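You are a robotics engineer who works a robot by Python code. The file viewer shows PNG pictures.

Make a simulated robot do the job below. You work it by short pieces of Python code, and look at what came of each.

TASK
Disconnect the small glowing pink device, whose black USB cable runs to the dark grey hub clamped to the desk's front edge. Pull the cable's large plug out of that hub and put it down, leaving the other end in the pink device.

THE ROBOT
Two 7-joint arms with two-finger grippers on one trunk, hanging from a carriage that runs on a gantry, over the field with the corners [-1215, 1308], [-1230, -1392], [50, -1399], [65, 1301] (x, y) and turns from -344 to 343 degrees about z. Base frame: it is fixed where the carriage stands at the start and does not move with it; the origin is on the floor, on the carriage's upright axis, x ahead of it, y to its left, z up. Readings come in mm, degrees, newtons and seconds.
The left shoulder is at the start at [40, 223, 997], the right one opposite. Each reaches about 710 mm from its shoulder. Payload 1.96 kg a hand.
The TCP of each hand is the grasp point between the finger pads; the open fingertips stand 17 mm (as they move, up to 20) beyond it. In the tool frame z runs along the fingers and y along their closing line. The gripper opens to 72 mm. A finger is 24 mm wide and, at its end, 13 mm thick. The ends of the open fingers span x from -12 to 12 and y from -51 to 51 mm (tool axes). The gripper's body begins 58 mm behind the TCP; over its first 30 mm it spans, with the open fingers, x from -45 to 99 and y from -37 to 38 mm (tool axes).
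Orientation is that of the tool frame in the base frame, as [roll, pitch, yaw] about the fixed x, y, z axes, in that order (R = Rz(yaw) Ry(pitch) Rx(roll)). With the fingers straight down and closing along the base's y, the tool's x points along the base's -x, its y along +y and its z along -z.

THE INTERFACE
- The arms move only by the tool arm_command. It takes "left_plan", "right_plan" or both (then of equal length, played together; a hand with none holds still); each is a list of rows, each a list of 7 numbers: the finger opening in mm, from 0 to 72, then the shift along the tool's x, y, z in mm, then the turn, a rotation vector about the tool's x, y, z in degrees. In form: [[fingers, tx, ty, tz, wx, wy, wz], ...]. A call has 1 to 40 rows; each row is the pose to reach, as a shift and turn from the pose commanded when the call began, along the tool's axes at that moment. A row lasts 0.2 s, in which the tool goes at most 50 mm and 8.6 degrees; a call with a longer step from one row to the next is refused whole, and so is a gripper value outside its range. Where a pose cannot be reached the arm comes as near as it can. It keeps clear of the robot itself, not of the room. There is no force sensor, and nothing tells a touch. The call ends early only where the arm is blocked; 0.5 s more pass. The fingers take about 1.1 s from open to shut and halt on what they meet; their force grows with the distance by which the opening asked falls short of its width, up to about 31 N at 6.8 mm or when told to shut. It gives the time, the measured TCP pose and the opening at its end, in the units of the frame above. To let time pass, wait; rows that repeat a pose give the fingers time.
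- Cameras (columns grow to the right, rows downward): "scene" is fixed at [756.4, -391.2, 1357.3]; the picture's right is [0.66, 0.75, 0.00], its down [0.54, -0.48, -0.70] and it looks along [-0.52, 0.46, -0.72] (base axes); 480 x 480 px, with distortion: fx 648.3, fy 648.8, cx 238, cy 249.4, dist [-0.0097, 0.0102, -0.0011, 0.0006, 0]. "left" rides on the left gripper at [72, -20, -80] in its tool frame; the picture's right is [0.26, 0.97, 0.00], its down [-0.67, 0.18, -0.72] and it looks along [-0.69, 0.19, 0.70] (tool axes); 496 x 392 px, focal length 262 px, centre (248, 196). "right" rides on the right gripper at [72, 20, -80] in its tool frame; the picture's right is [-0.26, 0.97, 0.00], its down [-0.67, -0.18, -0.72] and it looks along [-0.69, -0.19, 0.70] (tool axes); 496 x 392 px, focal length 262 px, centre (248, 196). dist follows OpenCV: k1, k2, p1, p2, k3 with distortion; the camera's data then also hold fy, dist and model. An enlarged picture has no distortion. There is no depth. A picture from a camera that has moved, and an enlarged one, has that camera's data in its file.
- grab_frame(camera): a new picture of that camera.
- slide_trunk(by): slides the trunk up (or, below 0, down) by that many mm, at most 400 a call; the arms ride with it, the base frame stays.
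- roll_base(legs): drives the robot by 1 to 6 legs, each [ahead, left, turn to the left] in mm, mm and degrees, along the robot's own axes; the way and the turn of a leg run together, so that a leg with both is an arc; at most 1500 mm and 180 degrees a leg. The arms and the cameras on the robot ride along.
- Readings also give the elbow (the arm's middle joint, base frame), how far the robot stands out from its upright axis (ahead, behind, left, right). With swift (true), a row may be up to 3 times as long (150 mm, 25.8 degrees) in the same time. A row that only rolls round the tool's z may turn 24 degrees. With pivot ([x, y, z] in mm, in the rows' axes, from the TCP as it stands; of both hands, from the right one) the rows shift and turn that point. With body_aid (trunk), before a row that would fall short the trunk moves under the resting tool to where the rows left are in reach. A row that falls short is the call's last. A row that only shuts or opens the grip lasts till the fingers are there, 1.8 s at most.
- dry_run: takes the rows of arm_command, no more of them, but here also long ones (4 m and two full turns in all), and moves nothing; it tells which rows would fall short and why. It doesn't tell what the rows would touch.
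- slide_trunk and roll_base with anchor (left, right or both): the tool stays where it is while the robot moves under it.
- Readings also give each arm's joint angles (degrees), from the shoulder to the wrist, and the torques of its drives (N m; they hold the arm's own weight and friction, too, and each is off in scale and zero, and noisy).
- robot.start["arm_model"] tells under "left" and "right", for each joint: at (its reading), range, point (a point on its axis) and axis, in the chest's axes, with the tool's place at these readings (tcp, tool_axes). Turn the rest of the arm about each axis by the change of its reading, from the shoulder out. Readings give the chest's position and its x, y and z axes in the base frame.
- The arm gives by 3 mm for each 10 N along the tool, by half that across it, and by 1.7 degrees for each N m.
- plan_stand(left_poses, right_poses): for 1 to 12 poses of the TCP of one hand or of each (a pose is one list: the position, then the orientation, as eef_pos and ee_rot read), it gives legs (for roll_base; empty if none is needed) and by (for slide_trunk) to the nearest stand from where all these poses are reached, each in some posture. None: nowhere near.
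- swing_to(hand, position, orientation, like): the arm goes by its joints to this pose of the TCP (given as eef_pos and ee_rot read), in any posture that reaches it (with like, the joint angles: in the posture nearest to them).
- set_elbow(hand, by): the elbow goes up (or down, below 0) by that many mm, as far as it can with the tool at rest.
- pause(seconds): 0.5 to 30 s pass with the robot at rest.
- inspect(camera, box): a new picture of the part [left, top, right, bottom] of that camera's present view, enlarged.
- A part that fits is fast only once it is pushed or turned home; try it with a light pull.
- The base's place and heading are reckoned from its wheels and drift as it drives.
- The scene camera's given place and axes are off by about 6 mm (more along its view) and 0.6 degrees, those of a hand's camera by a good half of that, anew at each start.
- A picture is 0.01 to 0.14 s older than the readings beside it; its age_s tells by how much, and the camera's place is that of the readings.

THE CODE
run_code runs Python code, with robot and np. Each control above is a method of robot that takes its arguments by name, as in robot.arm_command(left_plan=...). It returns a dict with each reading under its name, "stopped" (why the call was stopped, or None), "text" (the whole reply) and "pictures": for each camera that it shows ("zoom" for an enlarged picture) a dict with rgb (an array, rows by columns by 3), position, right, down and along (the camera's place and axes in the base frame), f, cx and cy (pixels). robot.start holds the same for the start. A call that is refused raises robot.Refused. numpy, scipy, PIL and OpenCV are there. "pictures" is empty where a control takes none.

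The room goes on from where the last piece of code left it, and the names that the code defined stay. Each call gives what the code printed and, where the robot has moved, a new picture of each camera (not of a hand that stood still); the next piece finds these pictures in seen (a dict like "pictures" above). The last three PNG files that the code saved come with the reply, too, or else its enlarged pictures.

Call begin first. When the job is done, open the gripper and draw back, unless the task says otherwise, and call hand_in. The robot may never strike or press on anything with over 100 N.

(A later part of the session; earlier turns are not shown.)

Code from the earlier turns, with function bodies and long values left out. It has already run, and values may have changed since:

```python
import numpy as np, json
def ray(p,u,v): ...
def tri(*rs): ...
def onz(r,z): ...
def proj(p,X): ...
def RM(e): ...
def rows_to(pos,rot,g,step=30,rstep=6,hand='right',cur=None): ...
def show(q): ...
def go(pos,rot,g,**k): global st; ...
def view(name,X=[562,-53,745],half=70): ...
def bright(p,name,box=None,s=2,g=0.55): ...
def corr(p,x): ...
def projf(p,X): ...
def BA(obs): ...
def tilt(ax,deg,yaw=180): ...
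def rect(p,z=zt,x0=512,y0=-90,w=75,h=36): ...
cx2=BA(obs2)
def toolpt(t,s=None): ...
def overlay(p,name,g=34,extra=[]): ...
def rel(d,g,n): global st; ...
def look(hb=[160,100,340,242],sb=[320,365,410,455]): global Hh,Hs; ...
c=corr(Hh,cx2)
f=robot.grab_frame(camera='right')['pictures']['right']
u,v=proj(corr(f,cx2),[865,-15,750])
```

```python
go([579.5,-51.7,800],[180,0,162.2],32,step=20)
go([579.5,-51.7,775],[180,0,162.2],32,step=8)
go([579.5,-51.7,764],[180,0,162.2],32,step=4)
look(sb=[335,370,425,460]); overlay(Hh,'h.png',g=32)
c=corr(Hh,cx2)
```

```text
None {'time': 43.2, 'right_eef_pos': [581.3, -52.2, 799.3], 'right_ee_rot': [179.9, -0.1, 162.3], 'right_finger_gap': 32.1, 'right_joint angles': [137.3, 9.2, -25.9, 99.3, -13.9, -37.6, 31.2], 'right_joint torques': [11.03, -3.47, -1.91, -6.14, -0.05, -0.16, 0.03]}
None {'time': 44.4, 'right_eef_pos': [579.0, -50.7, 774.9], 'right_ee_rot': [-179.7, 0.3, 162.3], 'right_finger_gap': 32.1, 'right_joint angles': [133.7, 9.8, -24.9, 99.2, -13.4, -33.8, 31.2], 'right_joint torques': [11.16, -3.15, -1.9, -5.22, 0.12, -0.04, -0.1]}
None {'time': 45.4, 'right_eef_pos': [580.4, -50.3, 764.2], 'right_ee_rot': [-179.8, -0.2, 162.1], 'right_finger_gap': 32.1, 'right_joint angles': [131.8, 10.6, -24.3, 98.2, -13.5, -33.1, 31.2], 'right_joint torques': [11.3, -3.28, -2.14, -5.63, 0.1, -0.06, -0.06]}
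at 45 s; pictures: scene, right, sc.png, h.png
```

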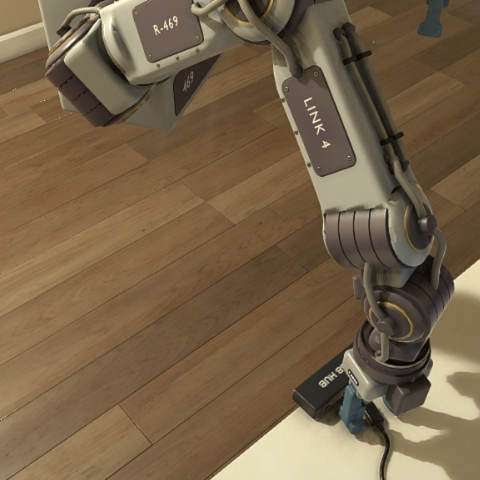

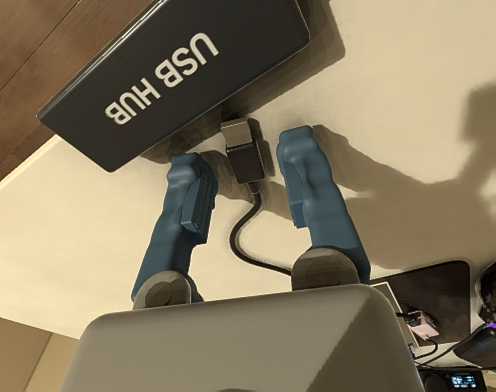

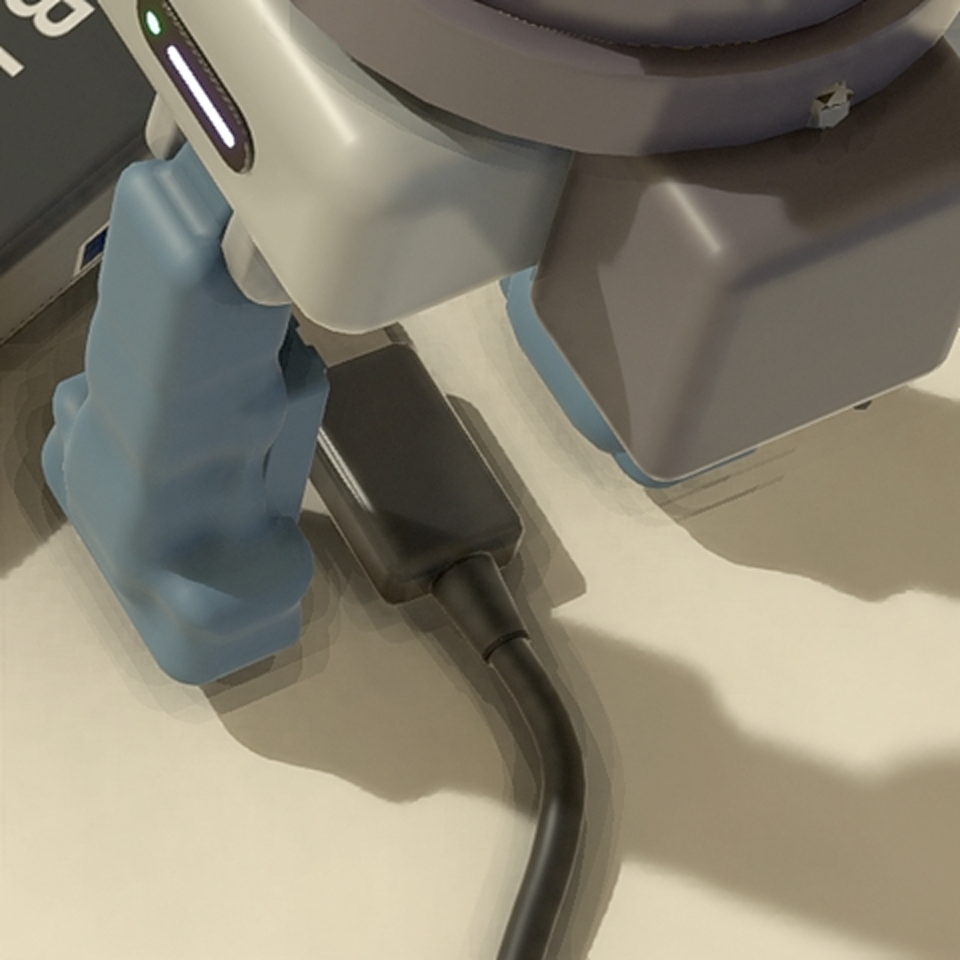

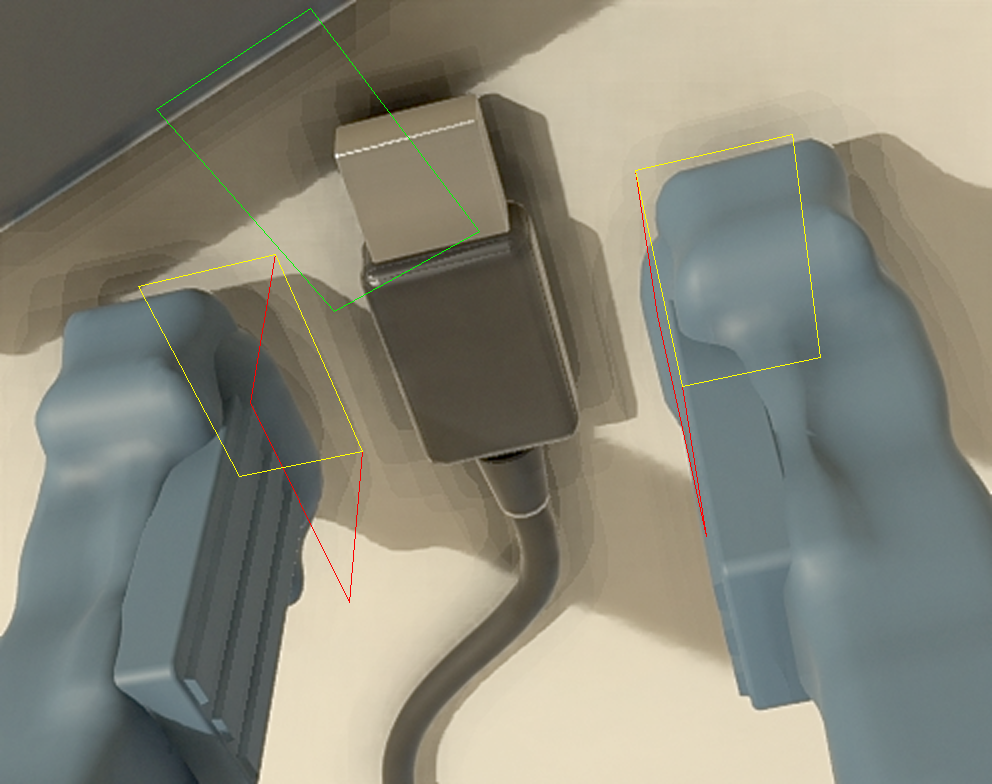

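```python
rel([-1.0,-0.3,-3.7],32,3)
st=robot.arm_command(right_plan=[[19,0,0,0,0,0,0]]); show(st)
st=robot.arm_command(right_plan=[[13,0,0,0,0,0,0],[13,0,0,0,0,0,0]]); show(st)
look(sb=[335,370,425,460])
```

```text
None {'time': 46.4, 'right_eef_pos': [580.5, -52.3, 761.2], 'right_ee_rot': [-179.8, -0.1, 162.2], 'right_finger_gap': 32.1, 'right_joint angles': [131.3, 10.7, -24.2, 98.4, -13.4, -32.4, 31.1], 'right_joint torques': [11.55, -3.85, -2.41, -5.3, 0.14, -0.06, -0.08]}
None {'time': 46.9, 'right_eef_pos': [580.4, -52.2, 761.1], 'right_ee_rot': [-179.8, -0.1, 162.2], 'right_finger_gap': 18.7, 'right_joint angles': [131.3, 10.7, -24.2, 98.5, -13.4, -32.4, 31.1], 'right_joint torques': [11.59, -3.12, -2.06, -5.29, 0.05, -0.11, -0.07]}
None {'time': 47.7, 'right_eef_pos': [578.9, -50.7, 761.4], 'right_ee_rot': [-179.9, -0.1, 162.2], 'right_finger_gap': 12.7, 'right_joint angles': [131.6, 10.7, -24.3, 98.6, -13.5, -32.4, 31.0], 'right_joint torques': [10.03, -2.09, -3.16, -4.63, 0.22, -0.09, -0.05]}
at 48 s; pictures: scene, right, h.png, sc.png
```

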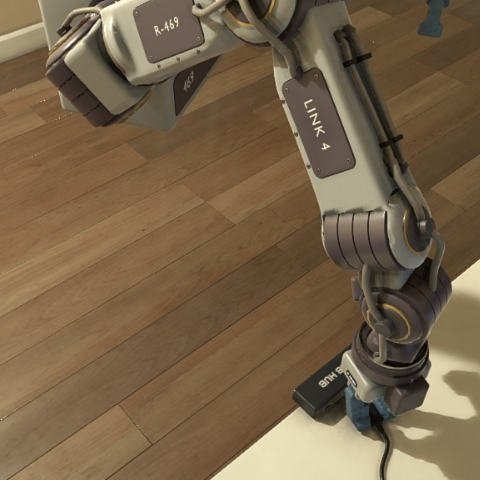

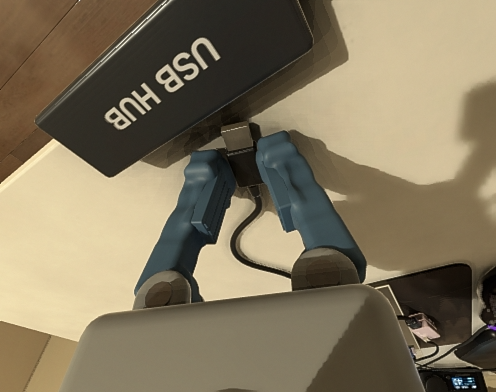

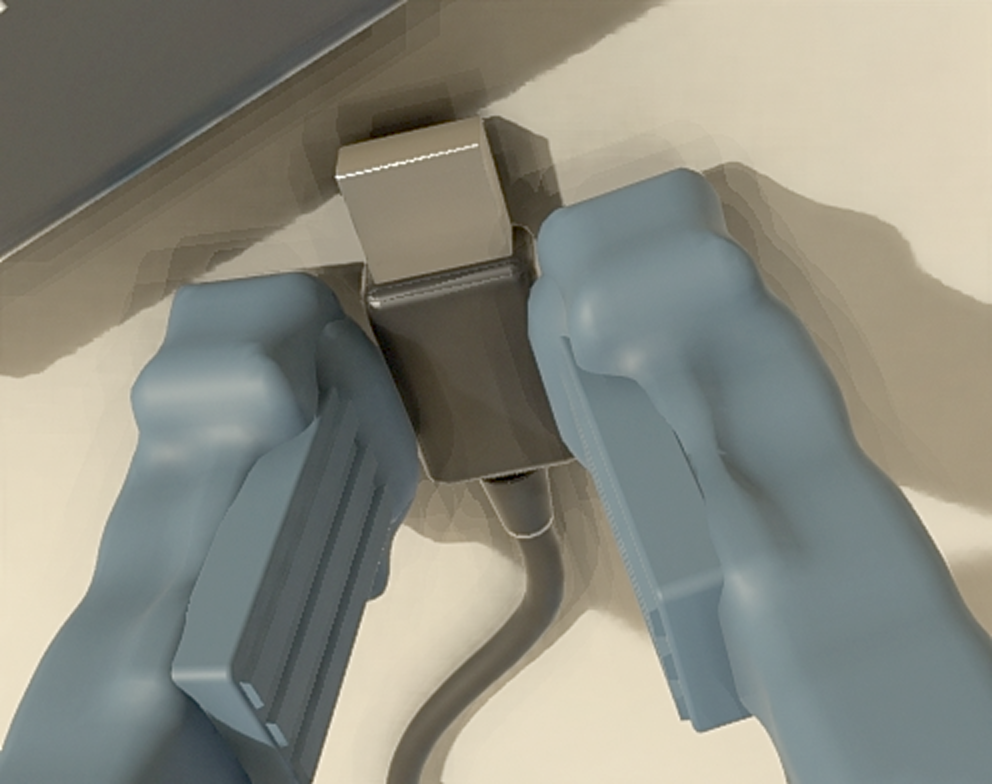

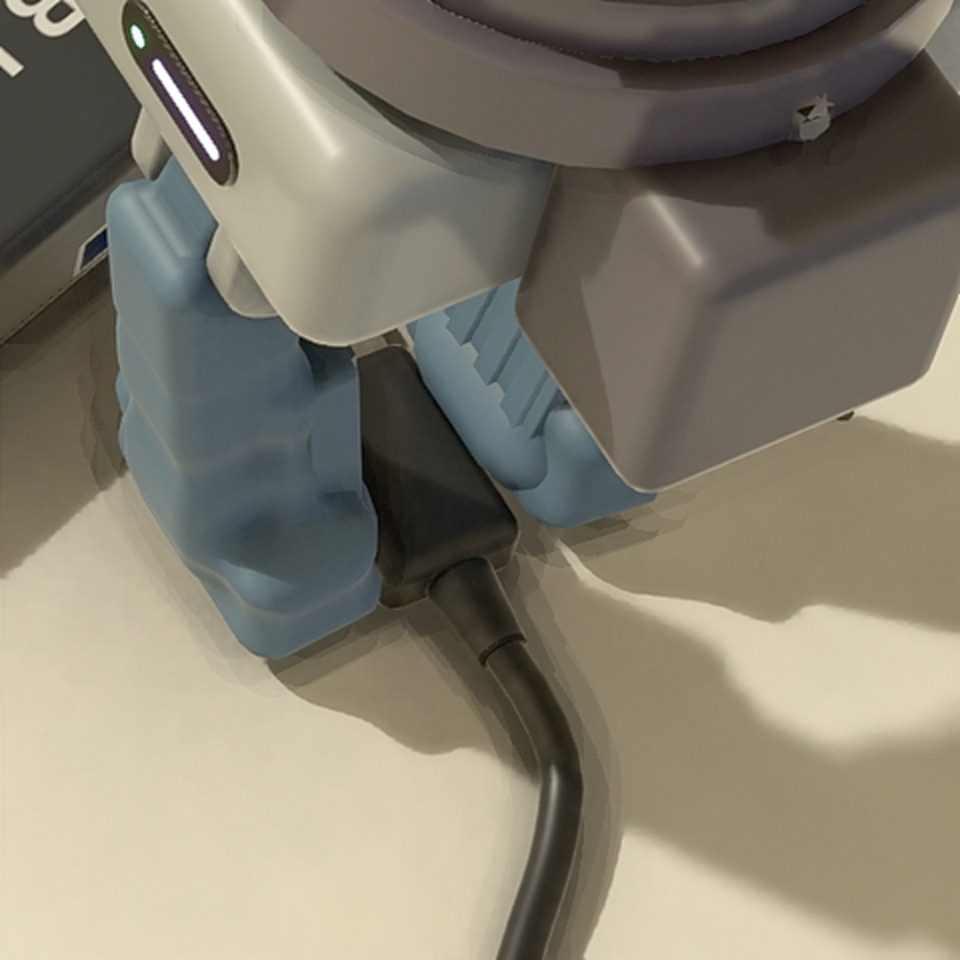

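```python
rel([11,-4,0],13,6)
look(sb=[335,370,425,460])
```

```text
None {'time': 49.3, 'right_eef_pos': [588.5, -54.6, 762.1], 'right_ee_rot': [179.9, -0.5, 162.1], 'right_finger_gap': 12.5, 'right_joint angles': [130.7, 12.1, -24.6, 95.4, -13.9, -34.7, 30.7], 'right_joint torques': [7.81, -1.8, -4.3, -6.69, 1.5, 1.3, 0.04]}
at 49 s; pictures: scene, right, h.png, sc.png
```

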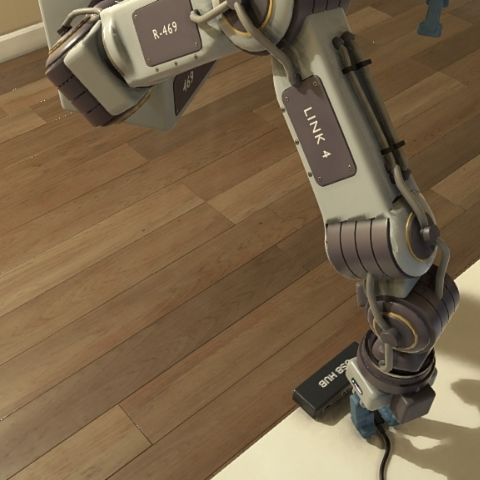

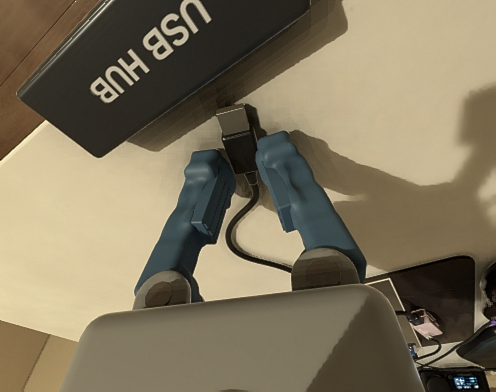

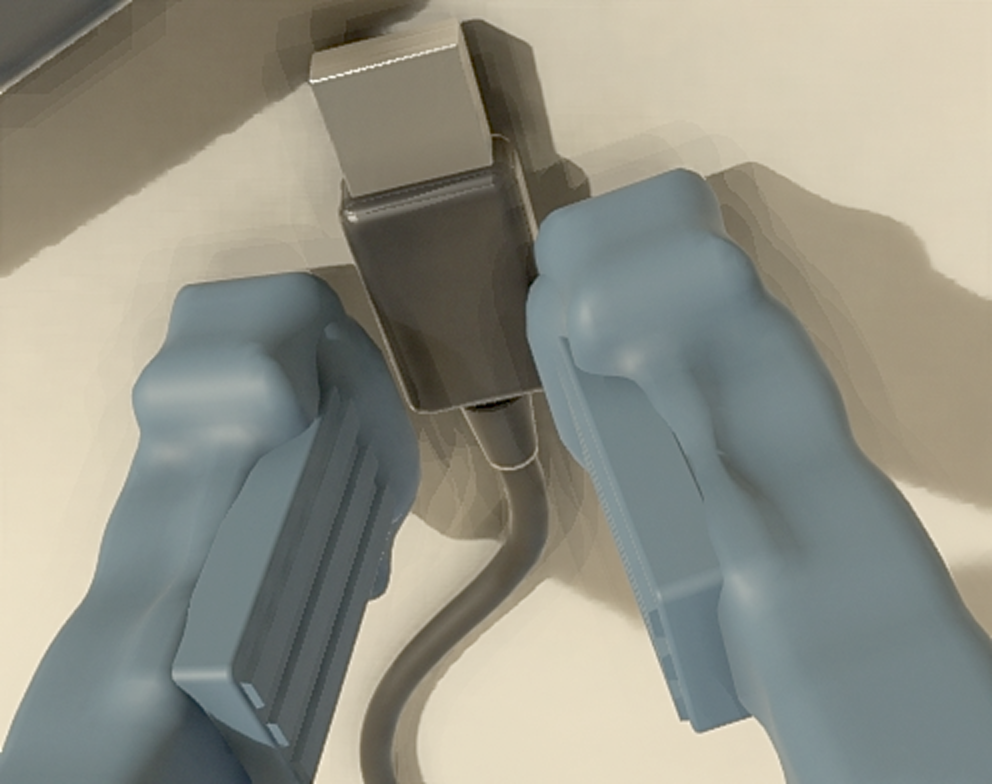

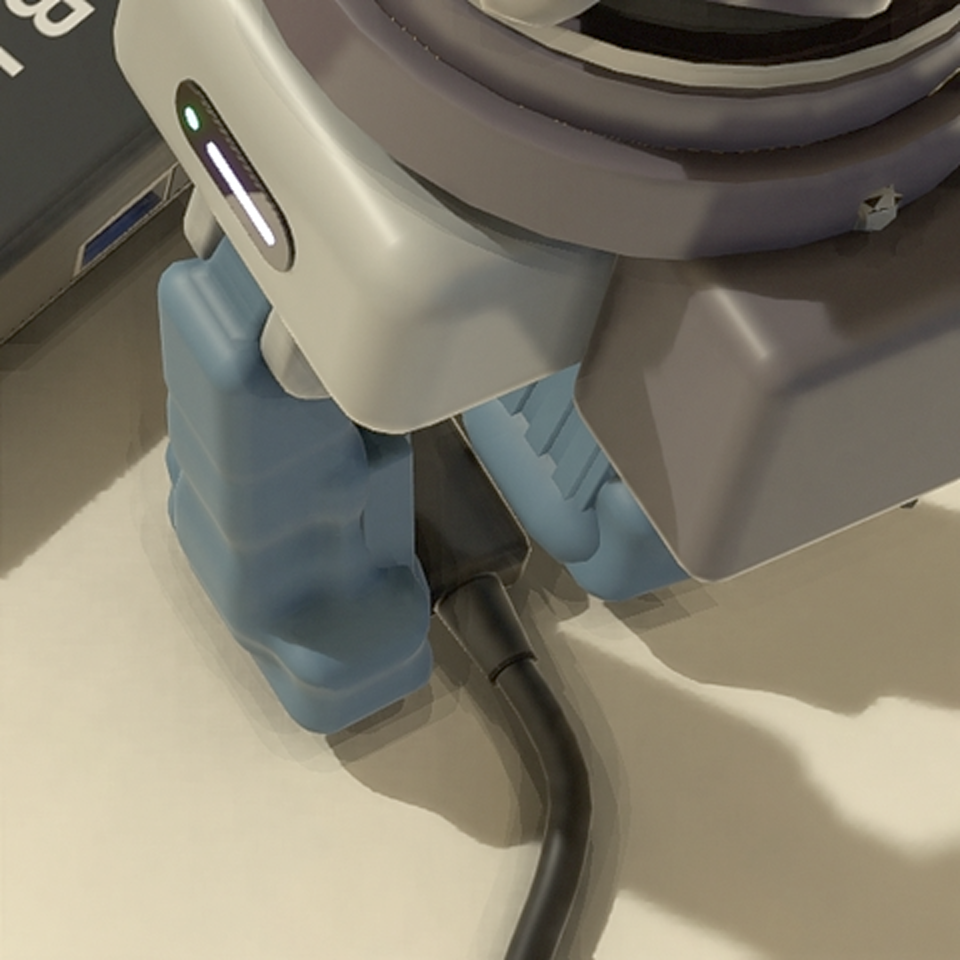

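```python
st=robot.arm_command(right_plan=[[24,0,0,0,0,0,0]]); show(st)
rel([-9.5,3.5,0],24,4)
for i in range(3):
    rel([0,0,-0.9],24,1)
    print(np.mean([robot.pause(seconds=0.5)['right_joint torques'] for _ in range(2)],0).round(2))
look(sb=[335,370,425,460])
```

```text
None {'time': 50.1, 'right_eef_pos': [590.4, -57.0, 759.8], 'right_ee_rot': [179.9, -0.1, 162.2], 'right_finger_gap': 23.7, 'right_joint angles': [129.9, 12.2, -24.5, 95.0, -13.7, -34.0, 30.6], 'right_joint torques': [11.03, -3.58, -2.46, -4.99, 0.15, -0.21, -0.06]}
None {'time': 51.3, 'right_eef_pos': [582.9, -53.0, 759.0], 'right_ee_rot': [180.0, 0.0, 162.2], 'right_finger_gap': 23.7, 'right_joint angles': [130.9, 11.2, -24.3, 97.7, -13.4, -32.5, 30.9], 'right_joint torques': [12.26, -3.74, -2.24, -5.02, 0.07, -0.06, -0.03]}
None {'time': 51.6, 'right_eef_pos': [582.9, -53.0, 759.1], 'right_ee_rot': [180.0, 0.0, 162.2], 'right_finger_gap': 23.7, 'right_joint angles': [130.9, 11.2, -24.3, 97.7, -13.4, -32.5, 30.9], 'right_joint torques': [11.7, -3.06, -2.37, -5.73, 0.02, -0.15, -0.05]}
[11.62 -3.21 -2.08 -5.54  0.02 -0.14 -0.06]
None {'time': 53.0, 'right_eef_pos': [582.9, -53.0, 759.0], 'right_ee_rot': [180.0, 0.0, 162.2], 'right_finger_gap': 23.7, 'right_joint angles': [130.9, 11.1, -24.3, 97.8, -13.4, -32.4, 30.9], 'right_joint torques': [10.83, -3.46, -1.56, -4.47, -0.12, -0.07, 0.04]}
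[10.82 -3.3  -1.18 -4.39 -0.34 -0.27 -0.04]
None {'time': 54.3, 'right_eef_pos': [582.9, -53.0, 759.0], 'right_ee_rot': [-180.0, 0.2, 162.2], 'right_finger_gap': 23.7, 'right_joint angles': [130.9, 11.1, -24.2, 97.8, -13.4, -32.4, 30.9], 'right_joint torques': [9.44, -2.91, -0.57, -4.49, -0.27, -0.12, -0.02]}
[ 9.96 -2.77 -0.88 -4.24 -0.36 -0.12 -0.06]
at 55 s; pictures: scene, right, h.png, sc.png
```

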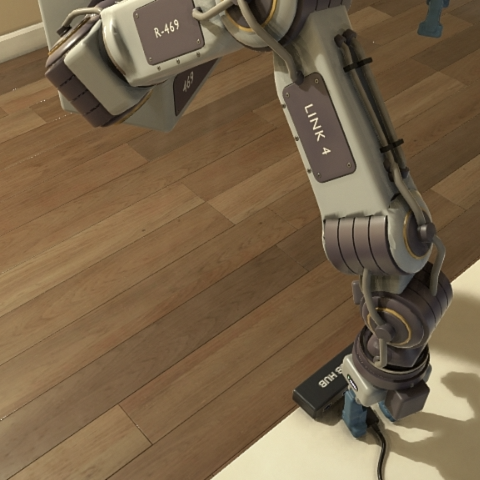

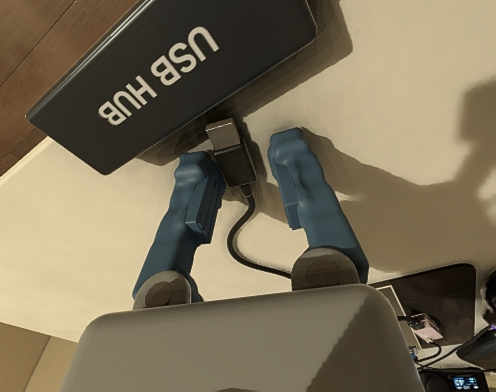

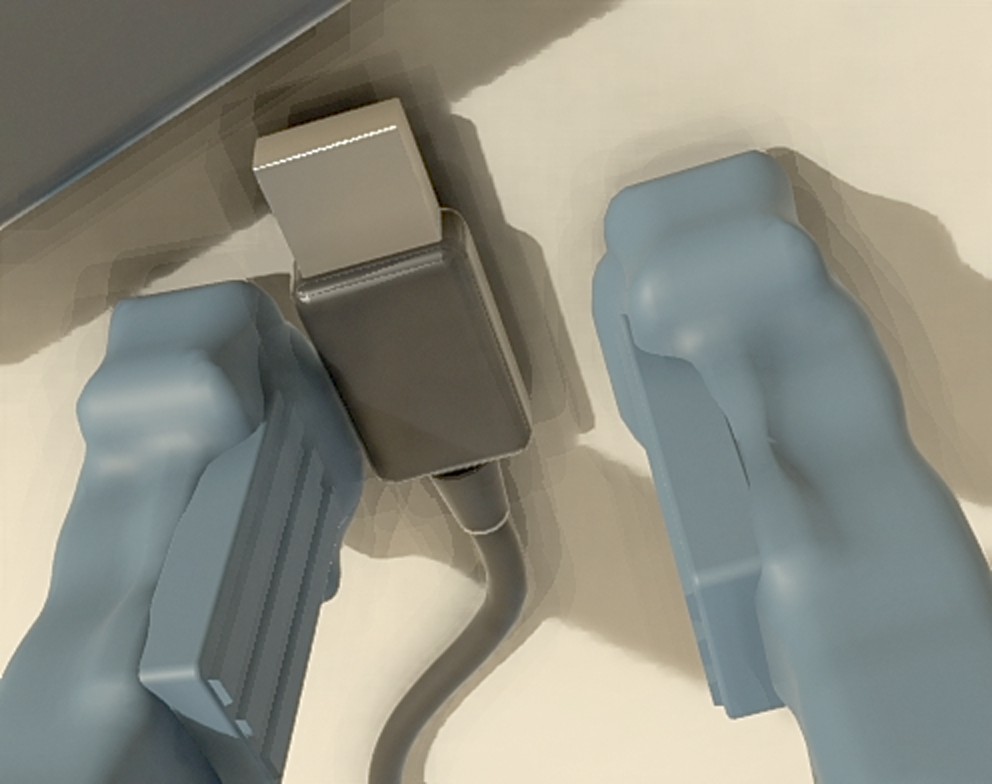

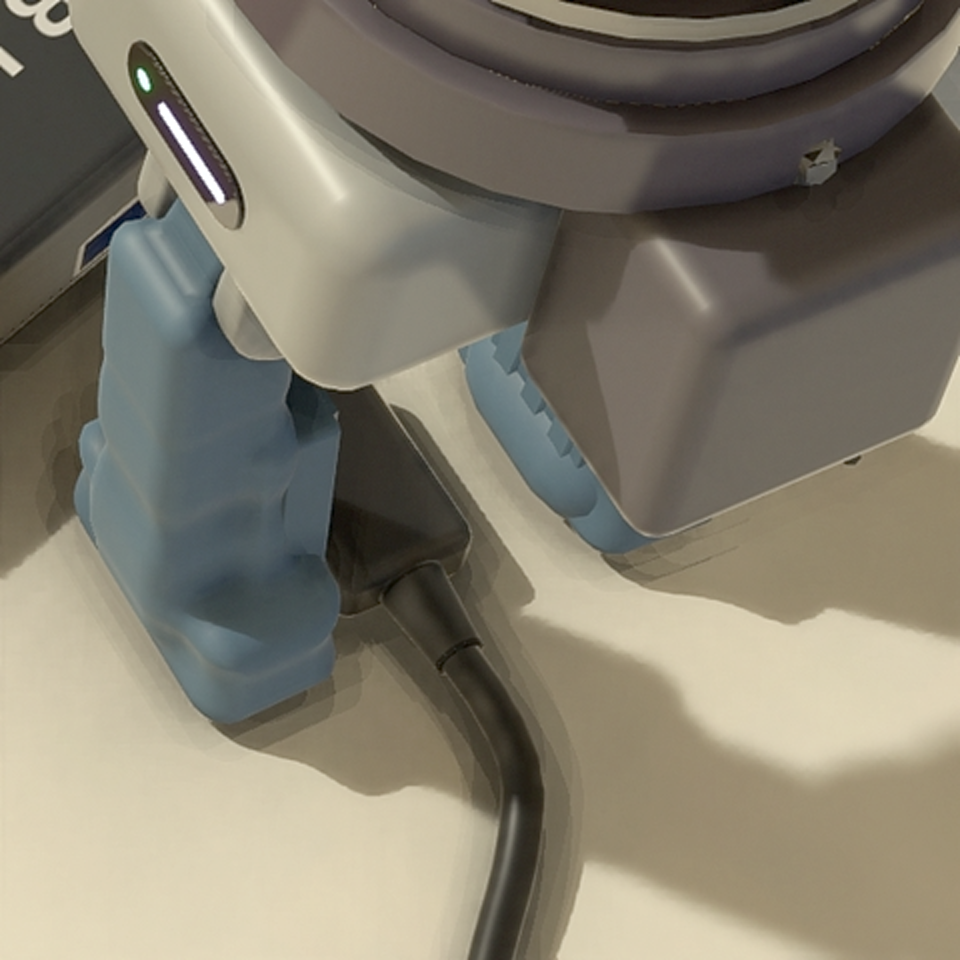

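```python
rel([0,0,1.2],24,1)
st=robot.arm_command(right_plan=[[18,0,0,0,0,0,0]]); show(st)
st=robot.arm_command(right_plan=[[13,0,0,0,0,0,0],[13,0,0,0,0,0,0]]); show(st)
rel([0,0,2.5],13,3)
look(sb=[335,370,425,460])
```

```text
None {'time': 55.7, 'right_eef_pos': [582.9, -53.0, 759.0], 'right_ee_rot': [-180.0, 0.1, 162.2], 'right_finger_gap': 23.7, 'right_joint angles': [130.9, 11.1, -24.2, 97.8, -13.4, -32.4, 30.9], 'right_joint torques': [11.33, -2.97, -1.08, -4.28, -0.4, -0.31, -0.07]}
None {'time': 56.2, 'right_eef_pos': [580.3, -52.7, 758.6], 'right_ee_rot': [-180.0, 0.1, 162.2], 'right_finger_gap': 15.7, 'right_joint angles': [130.9, 11.0, -24.2, 97.9, -13.3, -32.3, 31.0], 'right_joint torques': [11.18, -3.06, -2.08, -5.05, -0.03, -0.13, 0.0]}
None {'time': 57.1, 'right_eef_pos': [580.3, -52.8, 758.5], 'right_ee_rot': [-180.0, 0.1, 162.2], 'right_finger_gap': 15.7, 'right_joint angles': [130.9, 11.0, -24.2, 97.9, -13.3, -32.3, 30.9], 'right_joint torques': [11.96, -3.42, -2.31, -5.29, 0.03, -0.12, -0.04]}
None {'time': 58.0, 'right_eef_pos': [581.0, -51.9, 762.0], 'right_ee_rot': [-180.0, 0.1, 162.2], 'right_finger_gap': 15.7, 'right_joint angles': [131.3, 11.0, -24.3, 98.0, -13.3, -32.5, 30.9], 'right_joint torques': [12.09, -3.55, -2.64, -5.21, 0.03, -0.22, -0.08]}
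at 58 s; pictures: scene, right, h.png, sc.png
```

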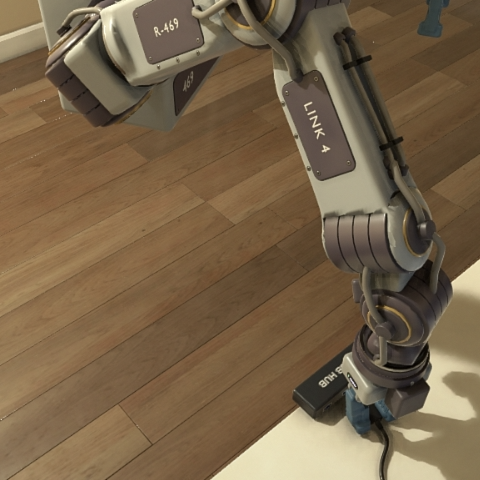

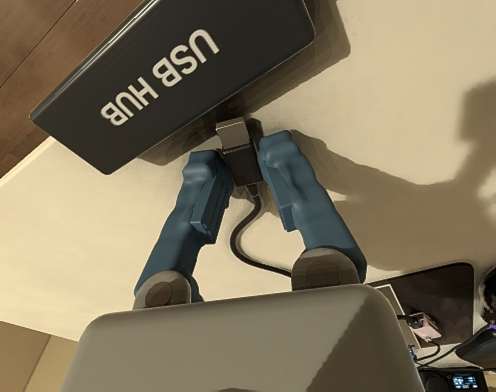

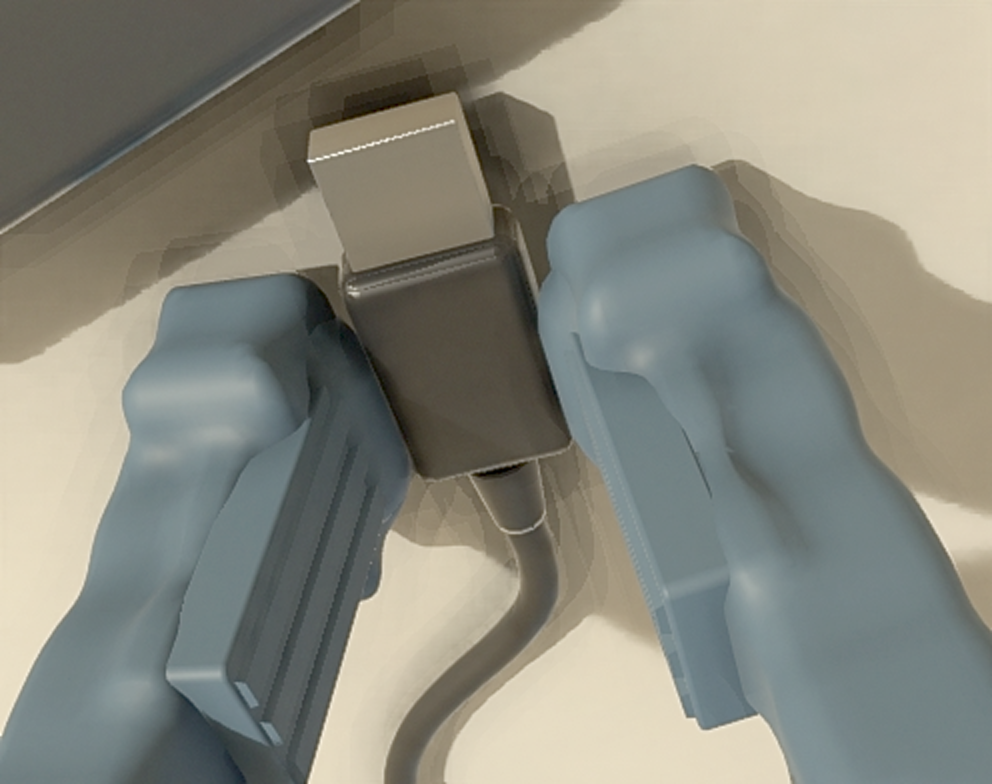

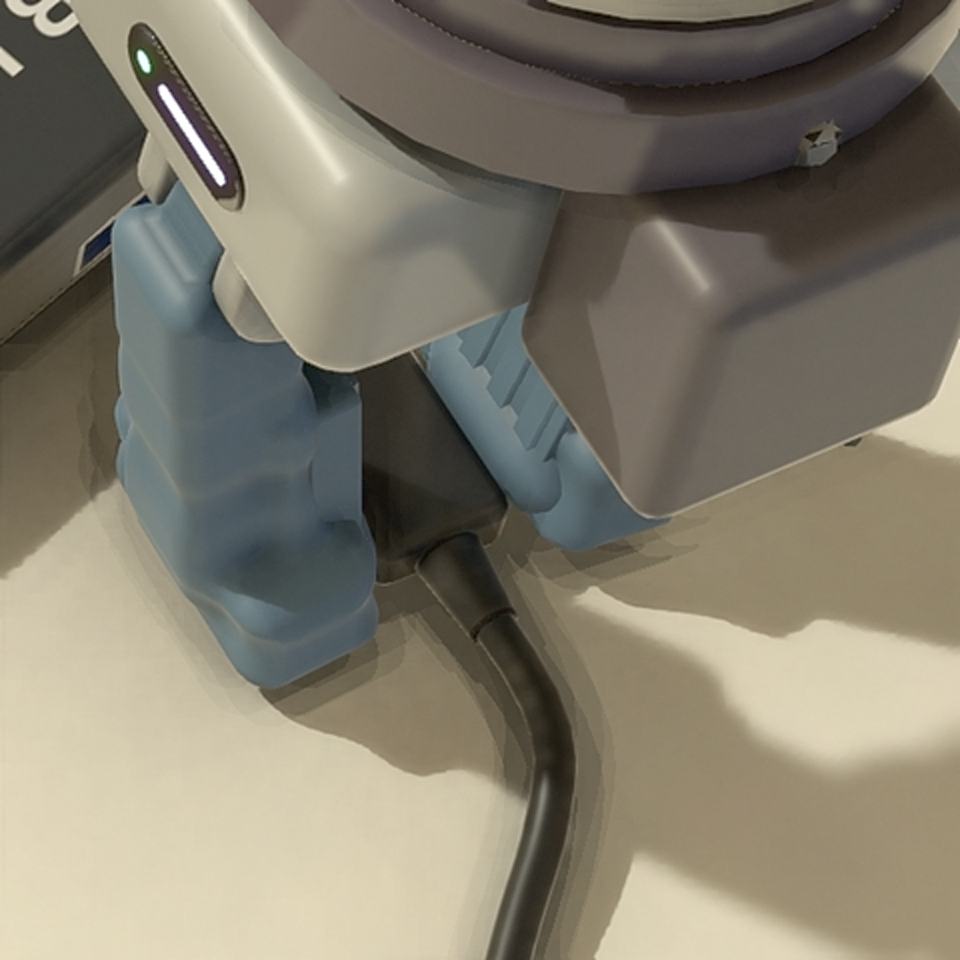

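```python
rel([13,-8,-1],13,8)
if abs(st['right_finger_gap']-15.7)<0.8: rel([13,-8,0],13,8)
look(sb=[350,390,440,480])
```

```text
None {'time': 59.9, 'right_eef_pos': [593.8, -61.7, 761.5], 'right_ee_rot': [-180.0, 0.1, 162.2], 'right_finger_gap': 15.7, 'right_joint angles': [129.8, 12.8, -24.9, 94.3, -13.7, -34.4, 30.0], 'right_joint torques': [11.45, -3.52, -2.02, -5.96, 0.07, -0.02, -0.05]}
None {'time': 62.0, 'right_eef_pos': [607.3, -69.1, 759.8], 'right_ee_rot': [-180.0, 0.1, 162.2], 'right_finger_gap': 15.7, 'right_joint angles': [128.2, 14.6, -25.3, 90.2, -14.0, -36.6, 29.4], 'right_joint torques': [11.69, -3.27, -2.2, -6.01, -0.03, -0.24, -0.06]}
at 62 s; pictures: scene, right, h.png, sc.png
```

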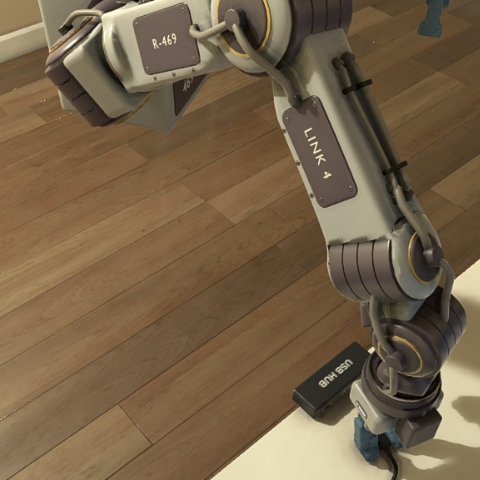

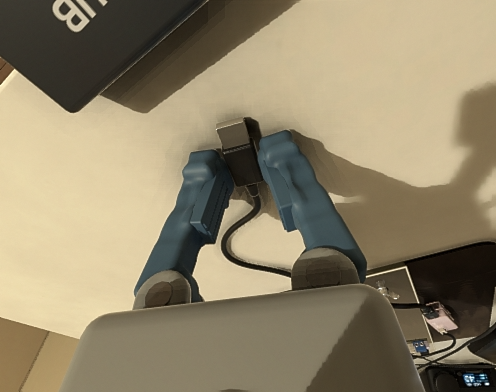

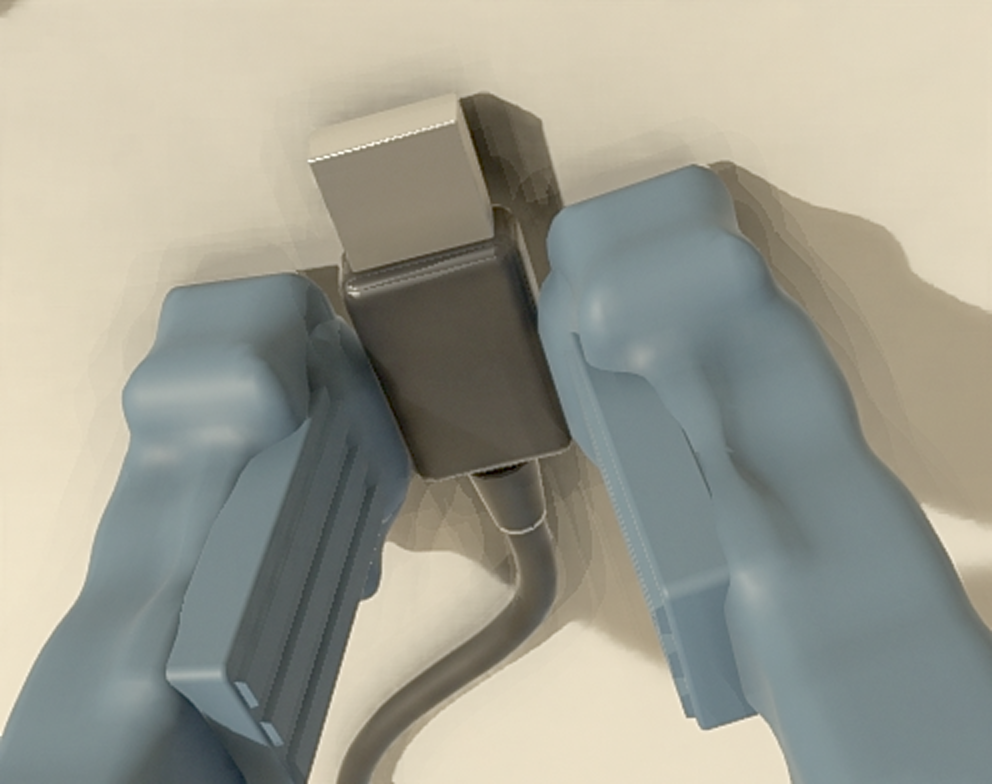

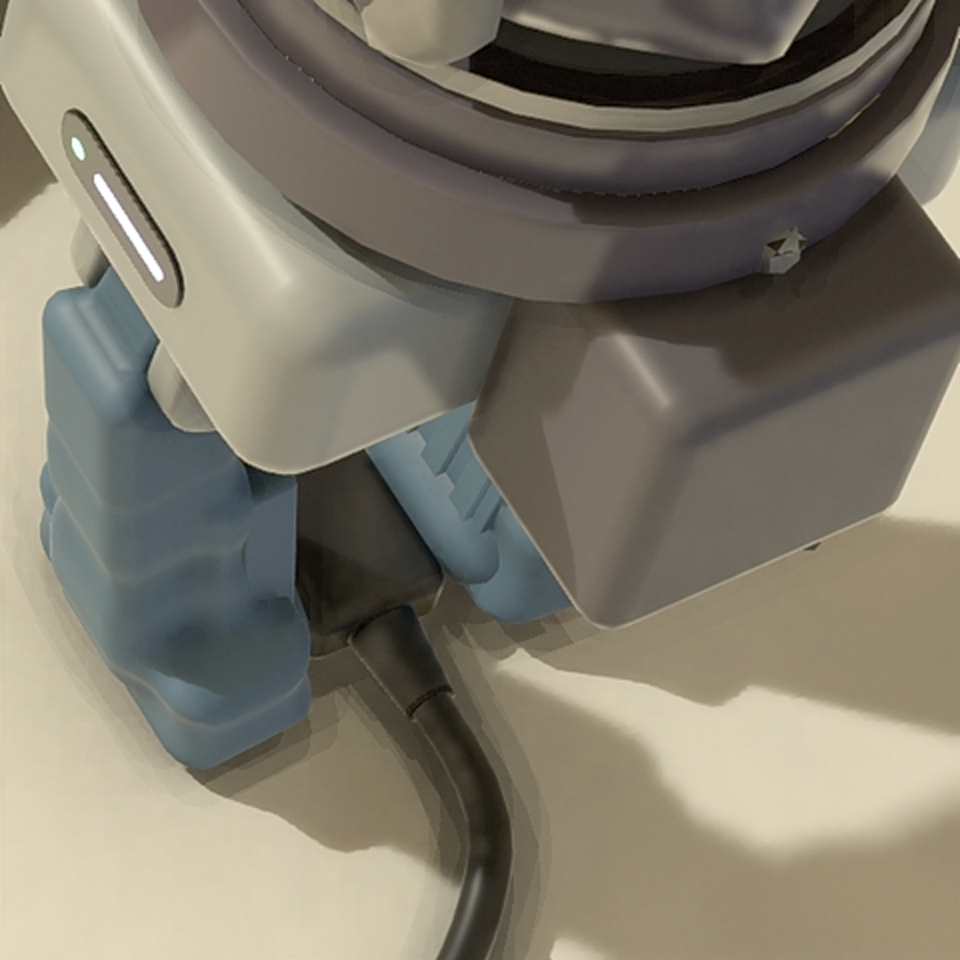

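```python
rel([0,0,-1.2],13,2)
st=robot.arm_command(right_plan=[[22,0,0,0,0,0,0]]); show(st)
rel([0,0,2],32,2)
rel([0,0,45],36,6)
go([575,-50,860],[180,0,180],72,step=20)
robot.pause(seconds=2)
look(hb=[150,20,350,180],sb=[300,340,440,480])
```

```text
None {'time': 62.5, 'right_eef_pos': [605.7, -69.5, 759.4], 'right_ee_rot': [-180.0, 0.1, 162.2], 'right_finger_gap': 15.7, 'right_joint angles': [128.0, 14.6, -25.2, 90.1, -14.0, -36.5, 29.4], 'right_joint torques': [11.9, -3.37, -2.16, -6.07, 0.06, 0.08, -0.07]}
None {'time': 63.1, 'right_eef_pos': [605.7, -70.0, 759.9], 'right_ee_rot': [-180.0, 0.1, 162.2], 'right_finger_gap': 21.3, 'right_joint angles': [128.1, 14.7, -25.3, 90.1, -14.0, -36.5, 29.4], 'right_joint torques': [11.15, -4.16, -0.98, -5.88, -0.2, 0.1, -0.02]}
None {'time': 64.3, 'right_eef_pos': [607.5, -67.8, 761.0], 'right_ee_rot': [-180.0, 0.1, 162.2], 'right_finger_gap': 31.9, 'right_joint angles': [128.3, 14.5, -25.3, 90.2, -14.0, -36.6, 29.4], 'right_joint torques': [12.21, -3.81, -2.32, -5.43, 0.08, -0.19, -0.04]}
None {'time': 65.9, 'right_eef_pos': [608.8, -69.1, 805.4], 'right_ee_rot': [-180.0, 0.2, 162.2], 'right_finger_gap': 36.0, 'right_joint angles': [135.2, 13.0, -27.2, 91.4, -14.1, -42.3, 29.1], 'right_joint torques': [12.19, -4.06, -2.15, -6.7, 0.09, -0.22, -0.06]}
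None {'time': 67.3, 'right_eef_pos': [574.2, -50.5, 860.7], 'right_ee_rot': [-180.0, 0.0, 180.0], 'right_finger_gap': 71.9, 'right_joint angles': [146.0, 4.5, -30.3, 101.0, -18.8, -45.6, 15.7], 'right_joint torques': [10.22, -3.09, -2.02, -7.05, -0.06, -0.18, -0.01]}
at 69 s; pictures: scene, right, h.png, sc.png
```

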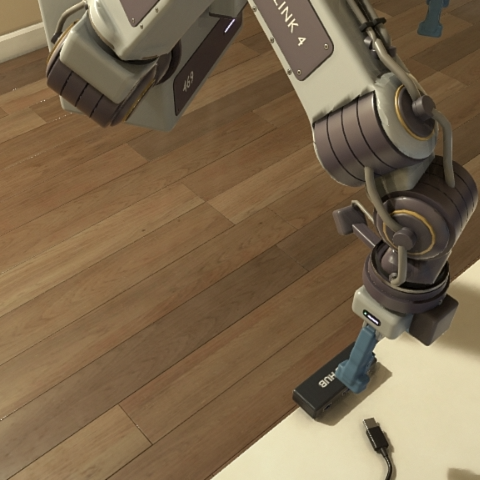

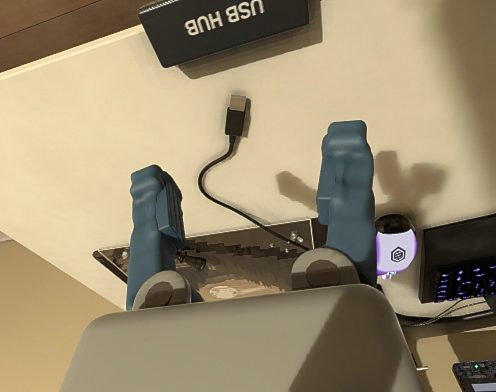

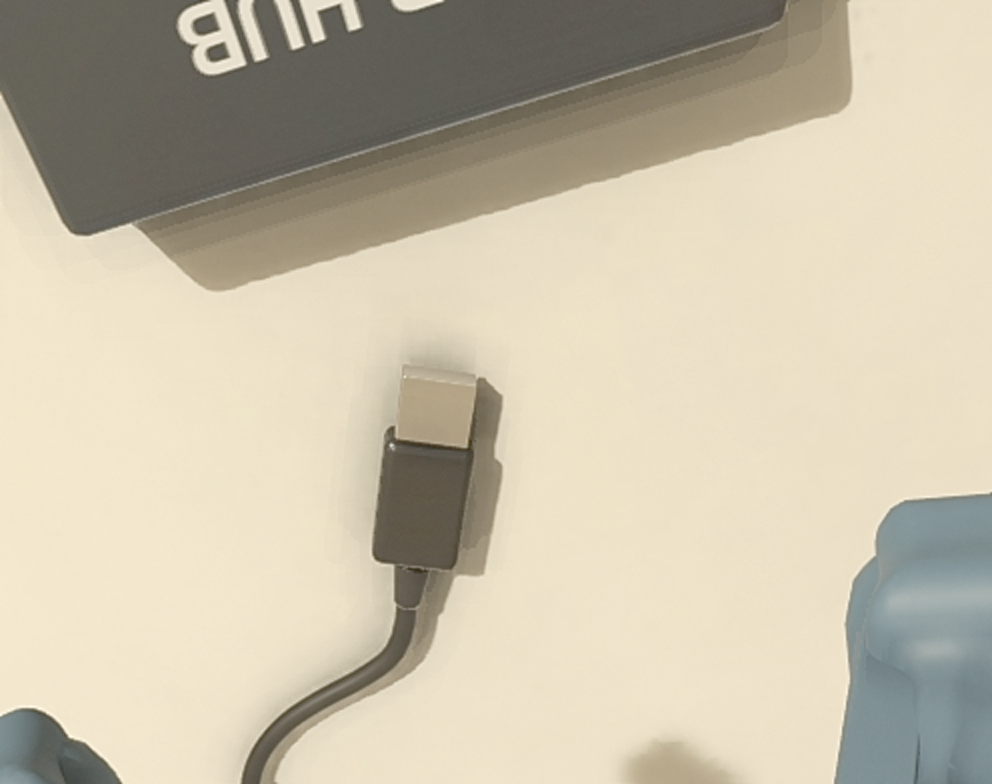

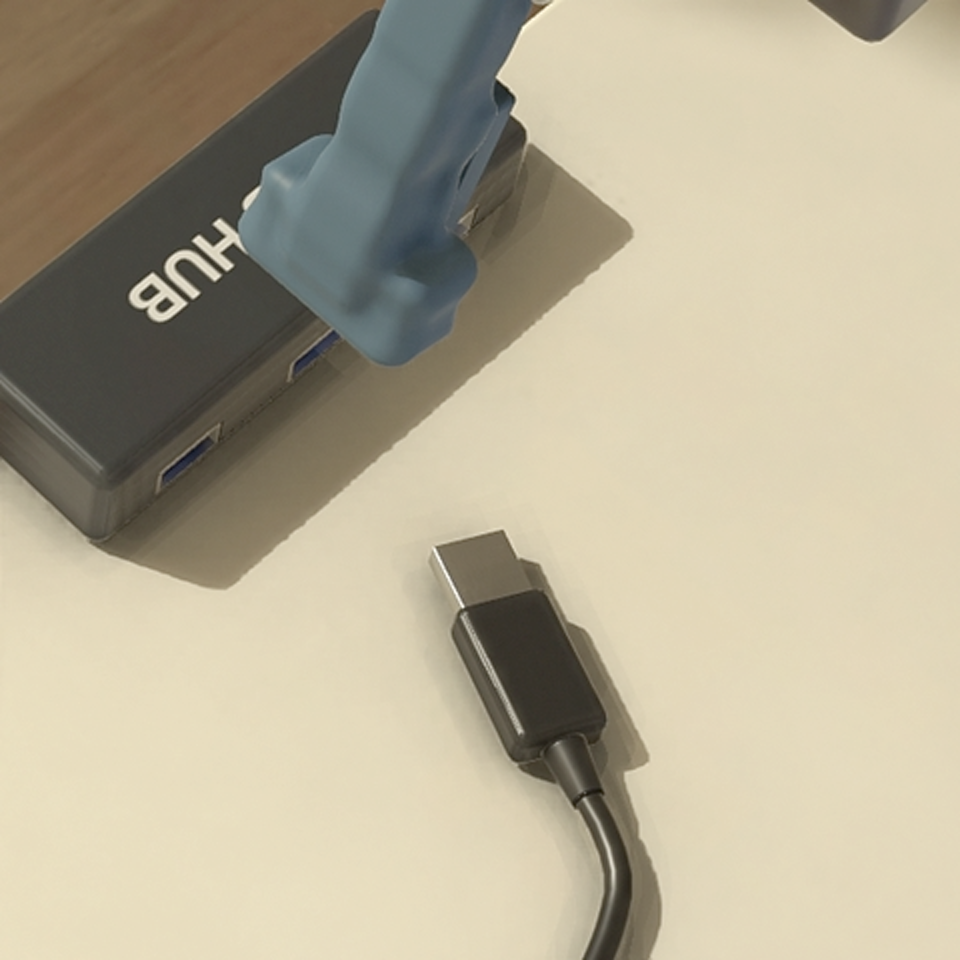

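```python
c=corr(Hh,cx2);print('tip',[onz(ray(c,u/2,v/2),746.3) for u,v in [(403,376),(475,384)]])
go([590,-30,880],tilt([0,1,0],-25),72,step=20)
f=robot.grab_frame(camera='right')['pictures']['right']
u,v=proj(corr(f,cx2),[865,-15,750])
D2=robot.inspect(camera='right',box=[int(u-50),int(v-50),int(u+50),int(v+30)])['pictures']['zoom']
go([450,-50,960],[180,0,180],72,step=25)
robot.pause(seconds=2)
E=robot.inspect(camera='scene',box=[280,320,440,480])['pictures']['zoom']
```

```text
tip [array([580.7, -65.4, 746.3]), array([584.9, -54.7, 746.3])]
None {'time': 70.8, 'right_eef_pos': [590.9, -30.3, 880.8], 'right_ee_rot': [179.9, 24.4, 179.8], 'right_finger_gap': 71.9, 'right_joint angles': [152.7, -5.8, -28.8, 115.8, -14.1, -16.5, 17.0], 'right_joint torques': [10.12, -3.06, -3.3, -6.13, 0.35, 0.38, -0.05]}
None {'time': 72.6, 'right_eef_pos': [468.8, -46.5, 947.5], 'right_ee_rot': [179.9, 3.7, 179.9], 'right_finger_gap': 71.9, 'right_joint angles': [170.1, -17.6, -38.8, 125.6, -32.1, -49.1, 19.0], 'right_joint torques': [5.64, -0.97, -4.14, -7.15, -0.01, -0.06, -0.04]}
at 75 s; pictures: scene, right, 141_zoom.png, 144_zoom.png
```

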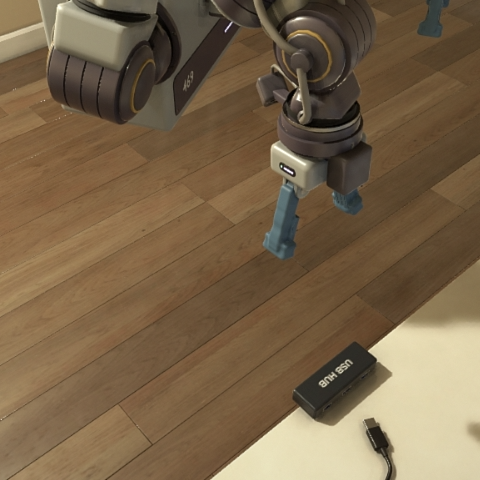

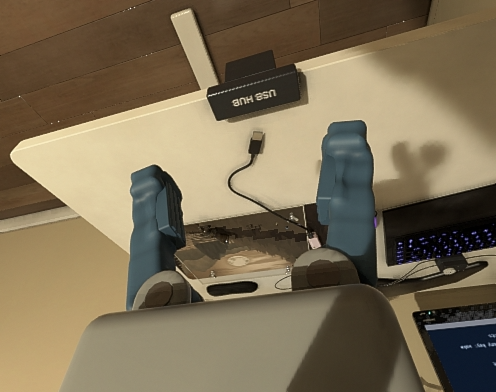

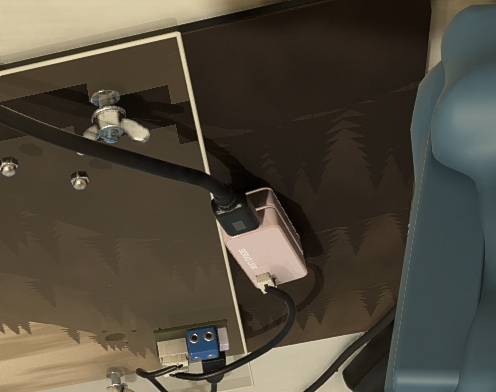

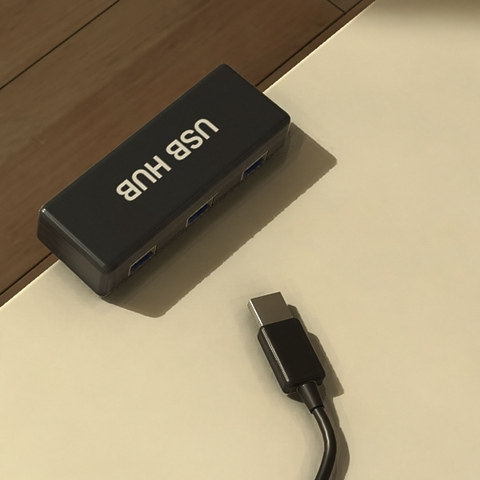

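Request:
hand_in()

```text
Handed in.
```

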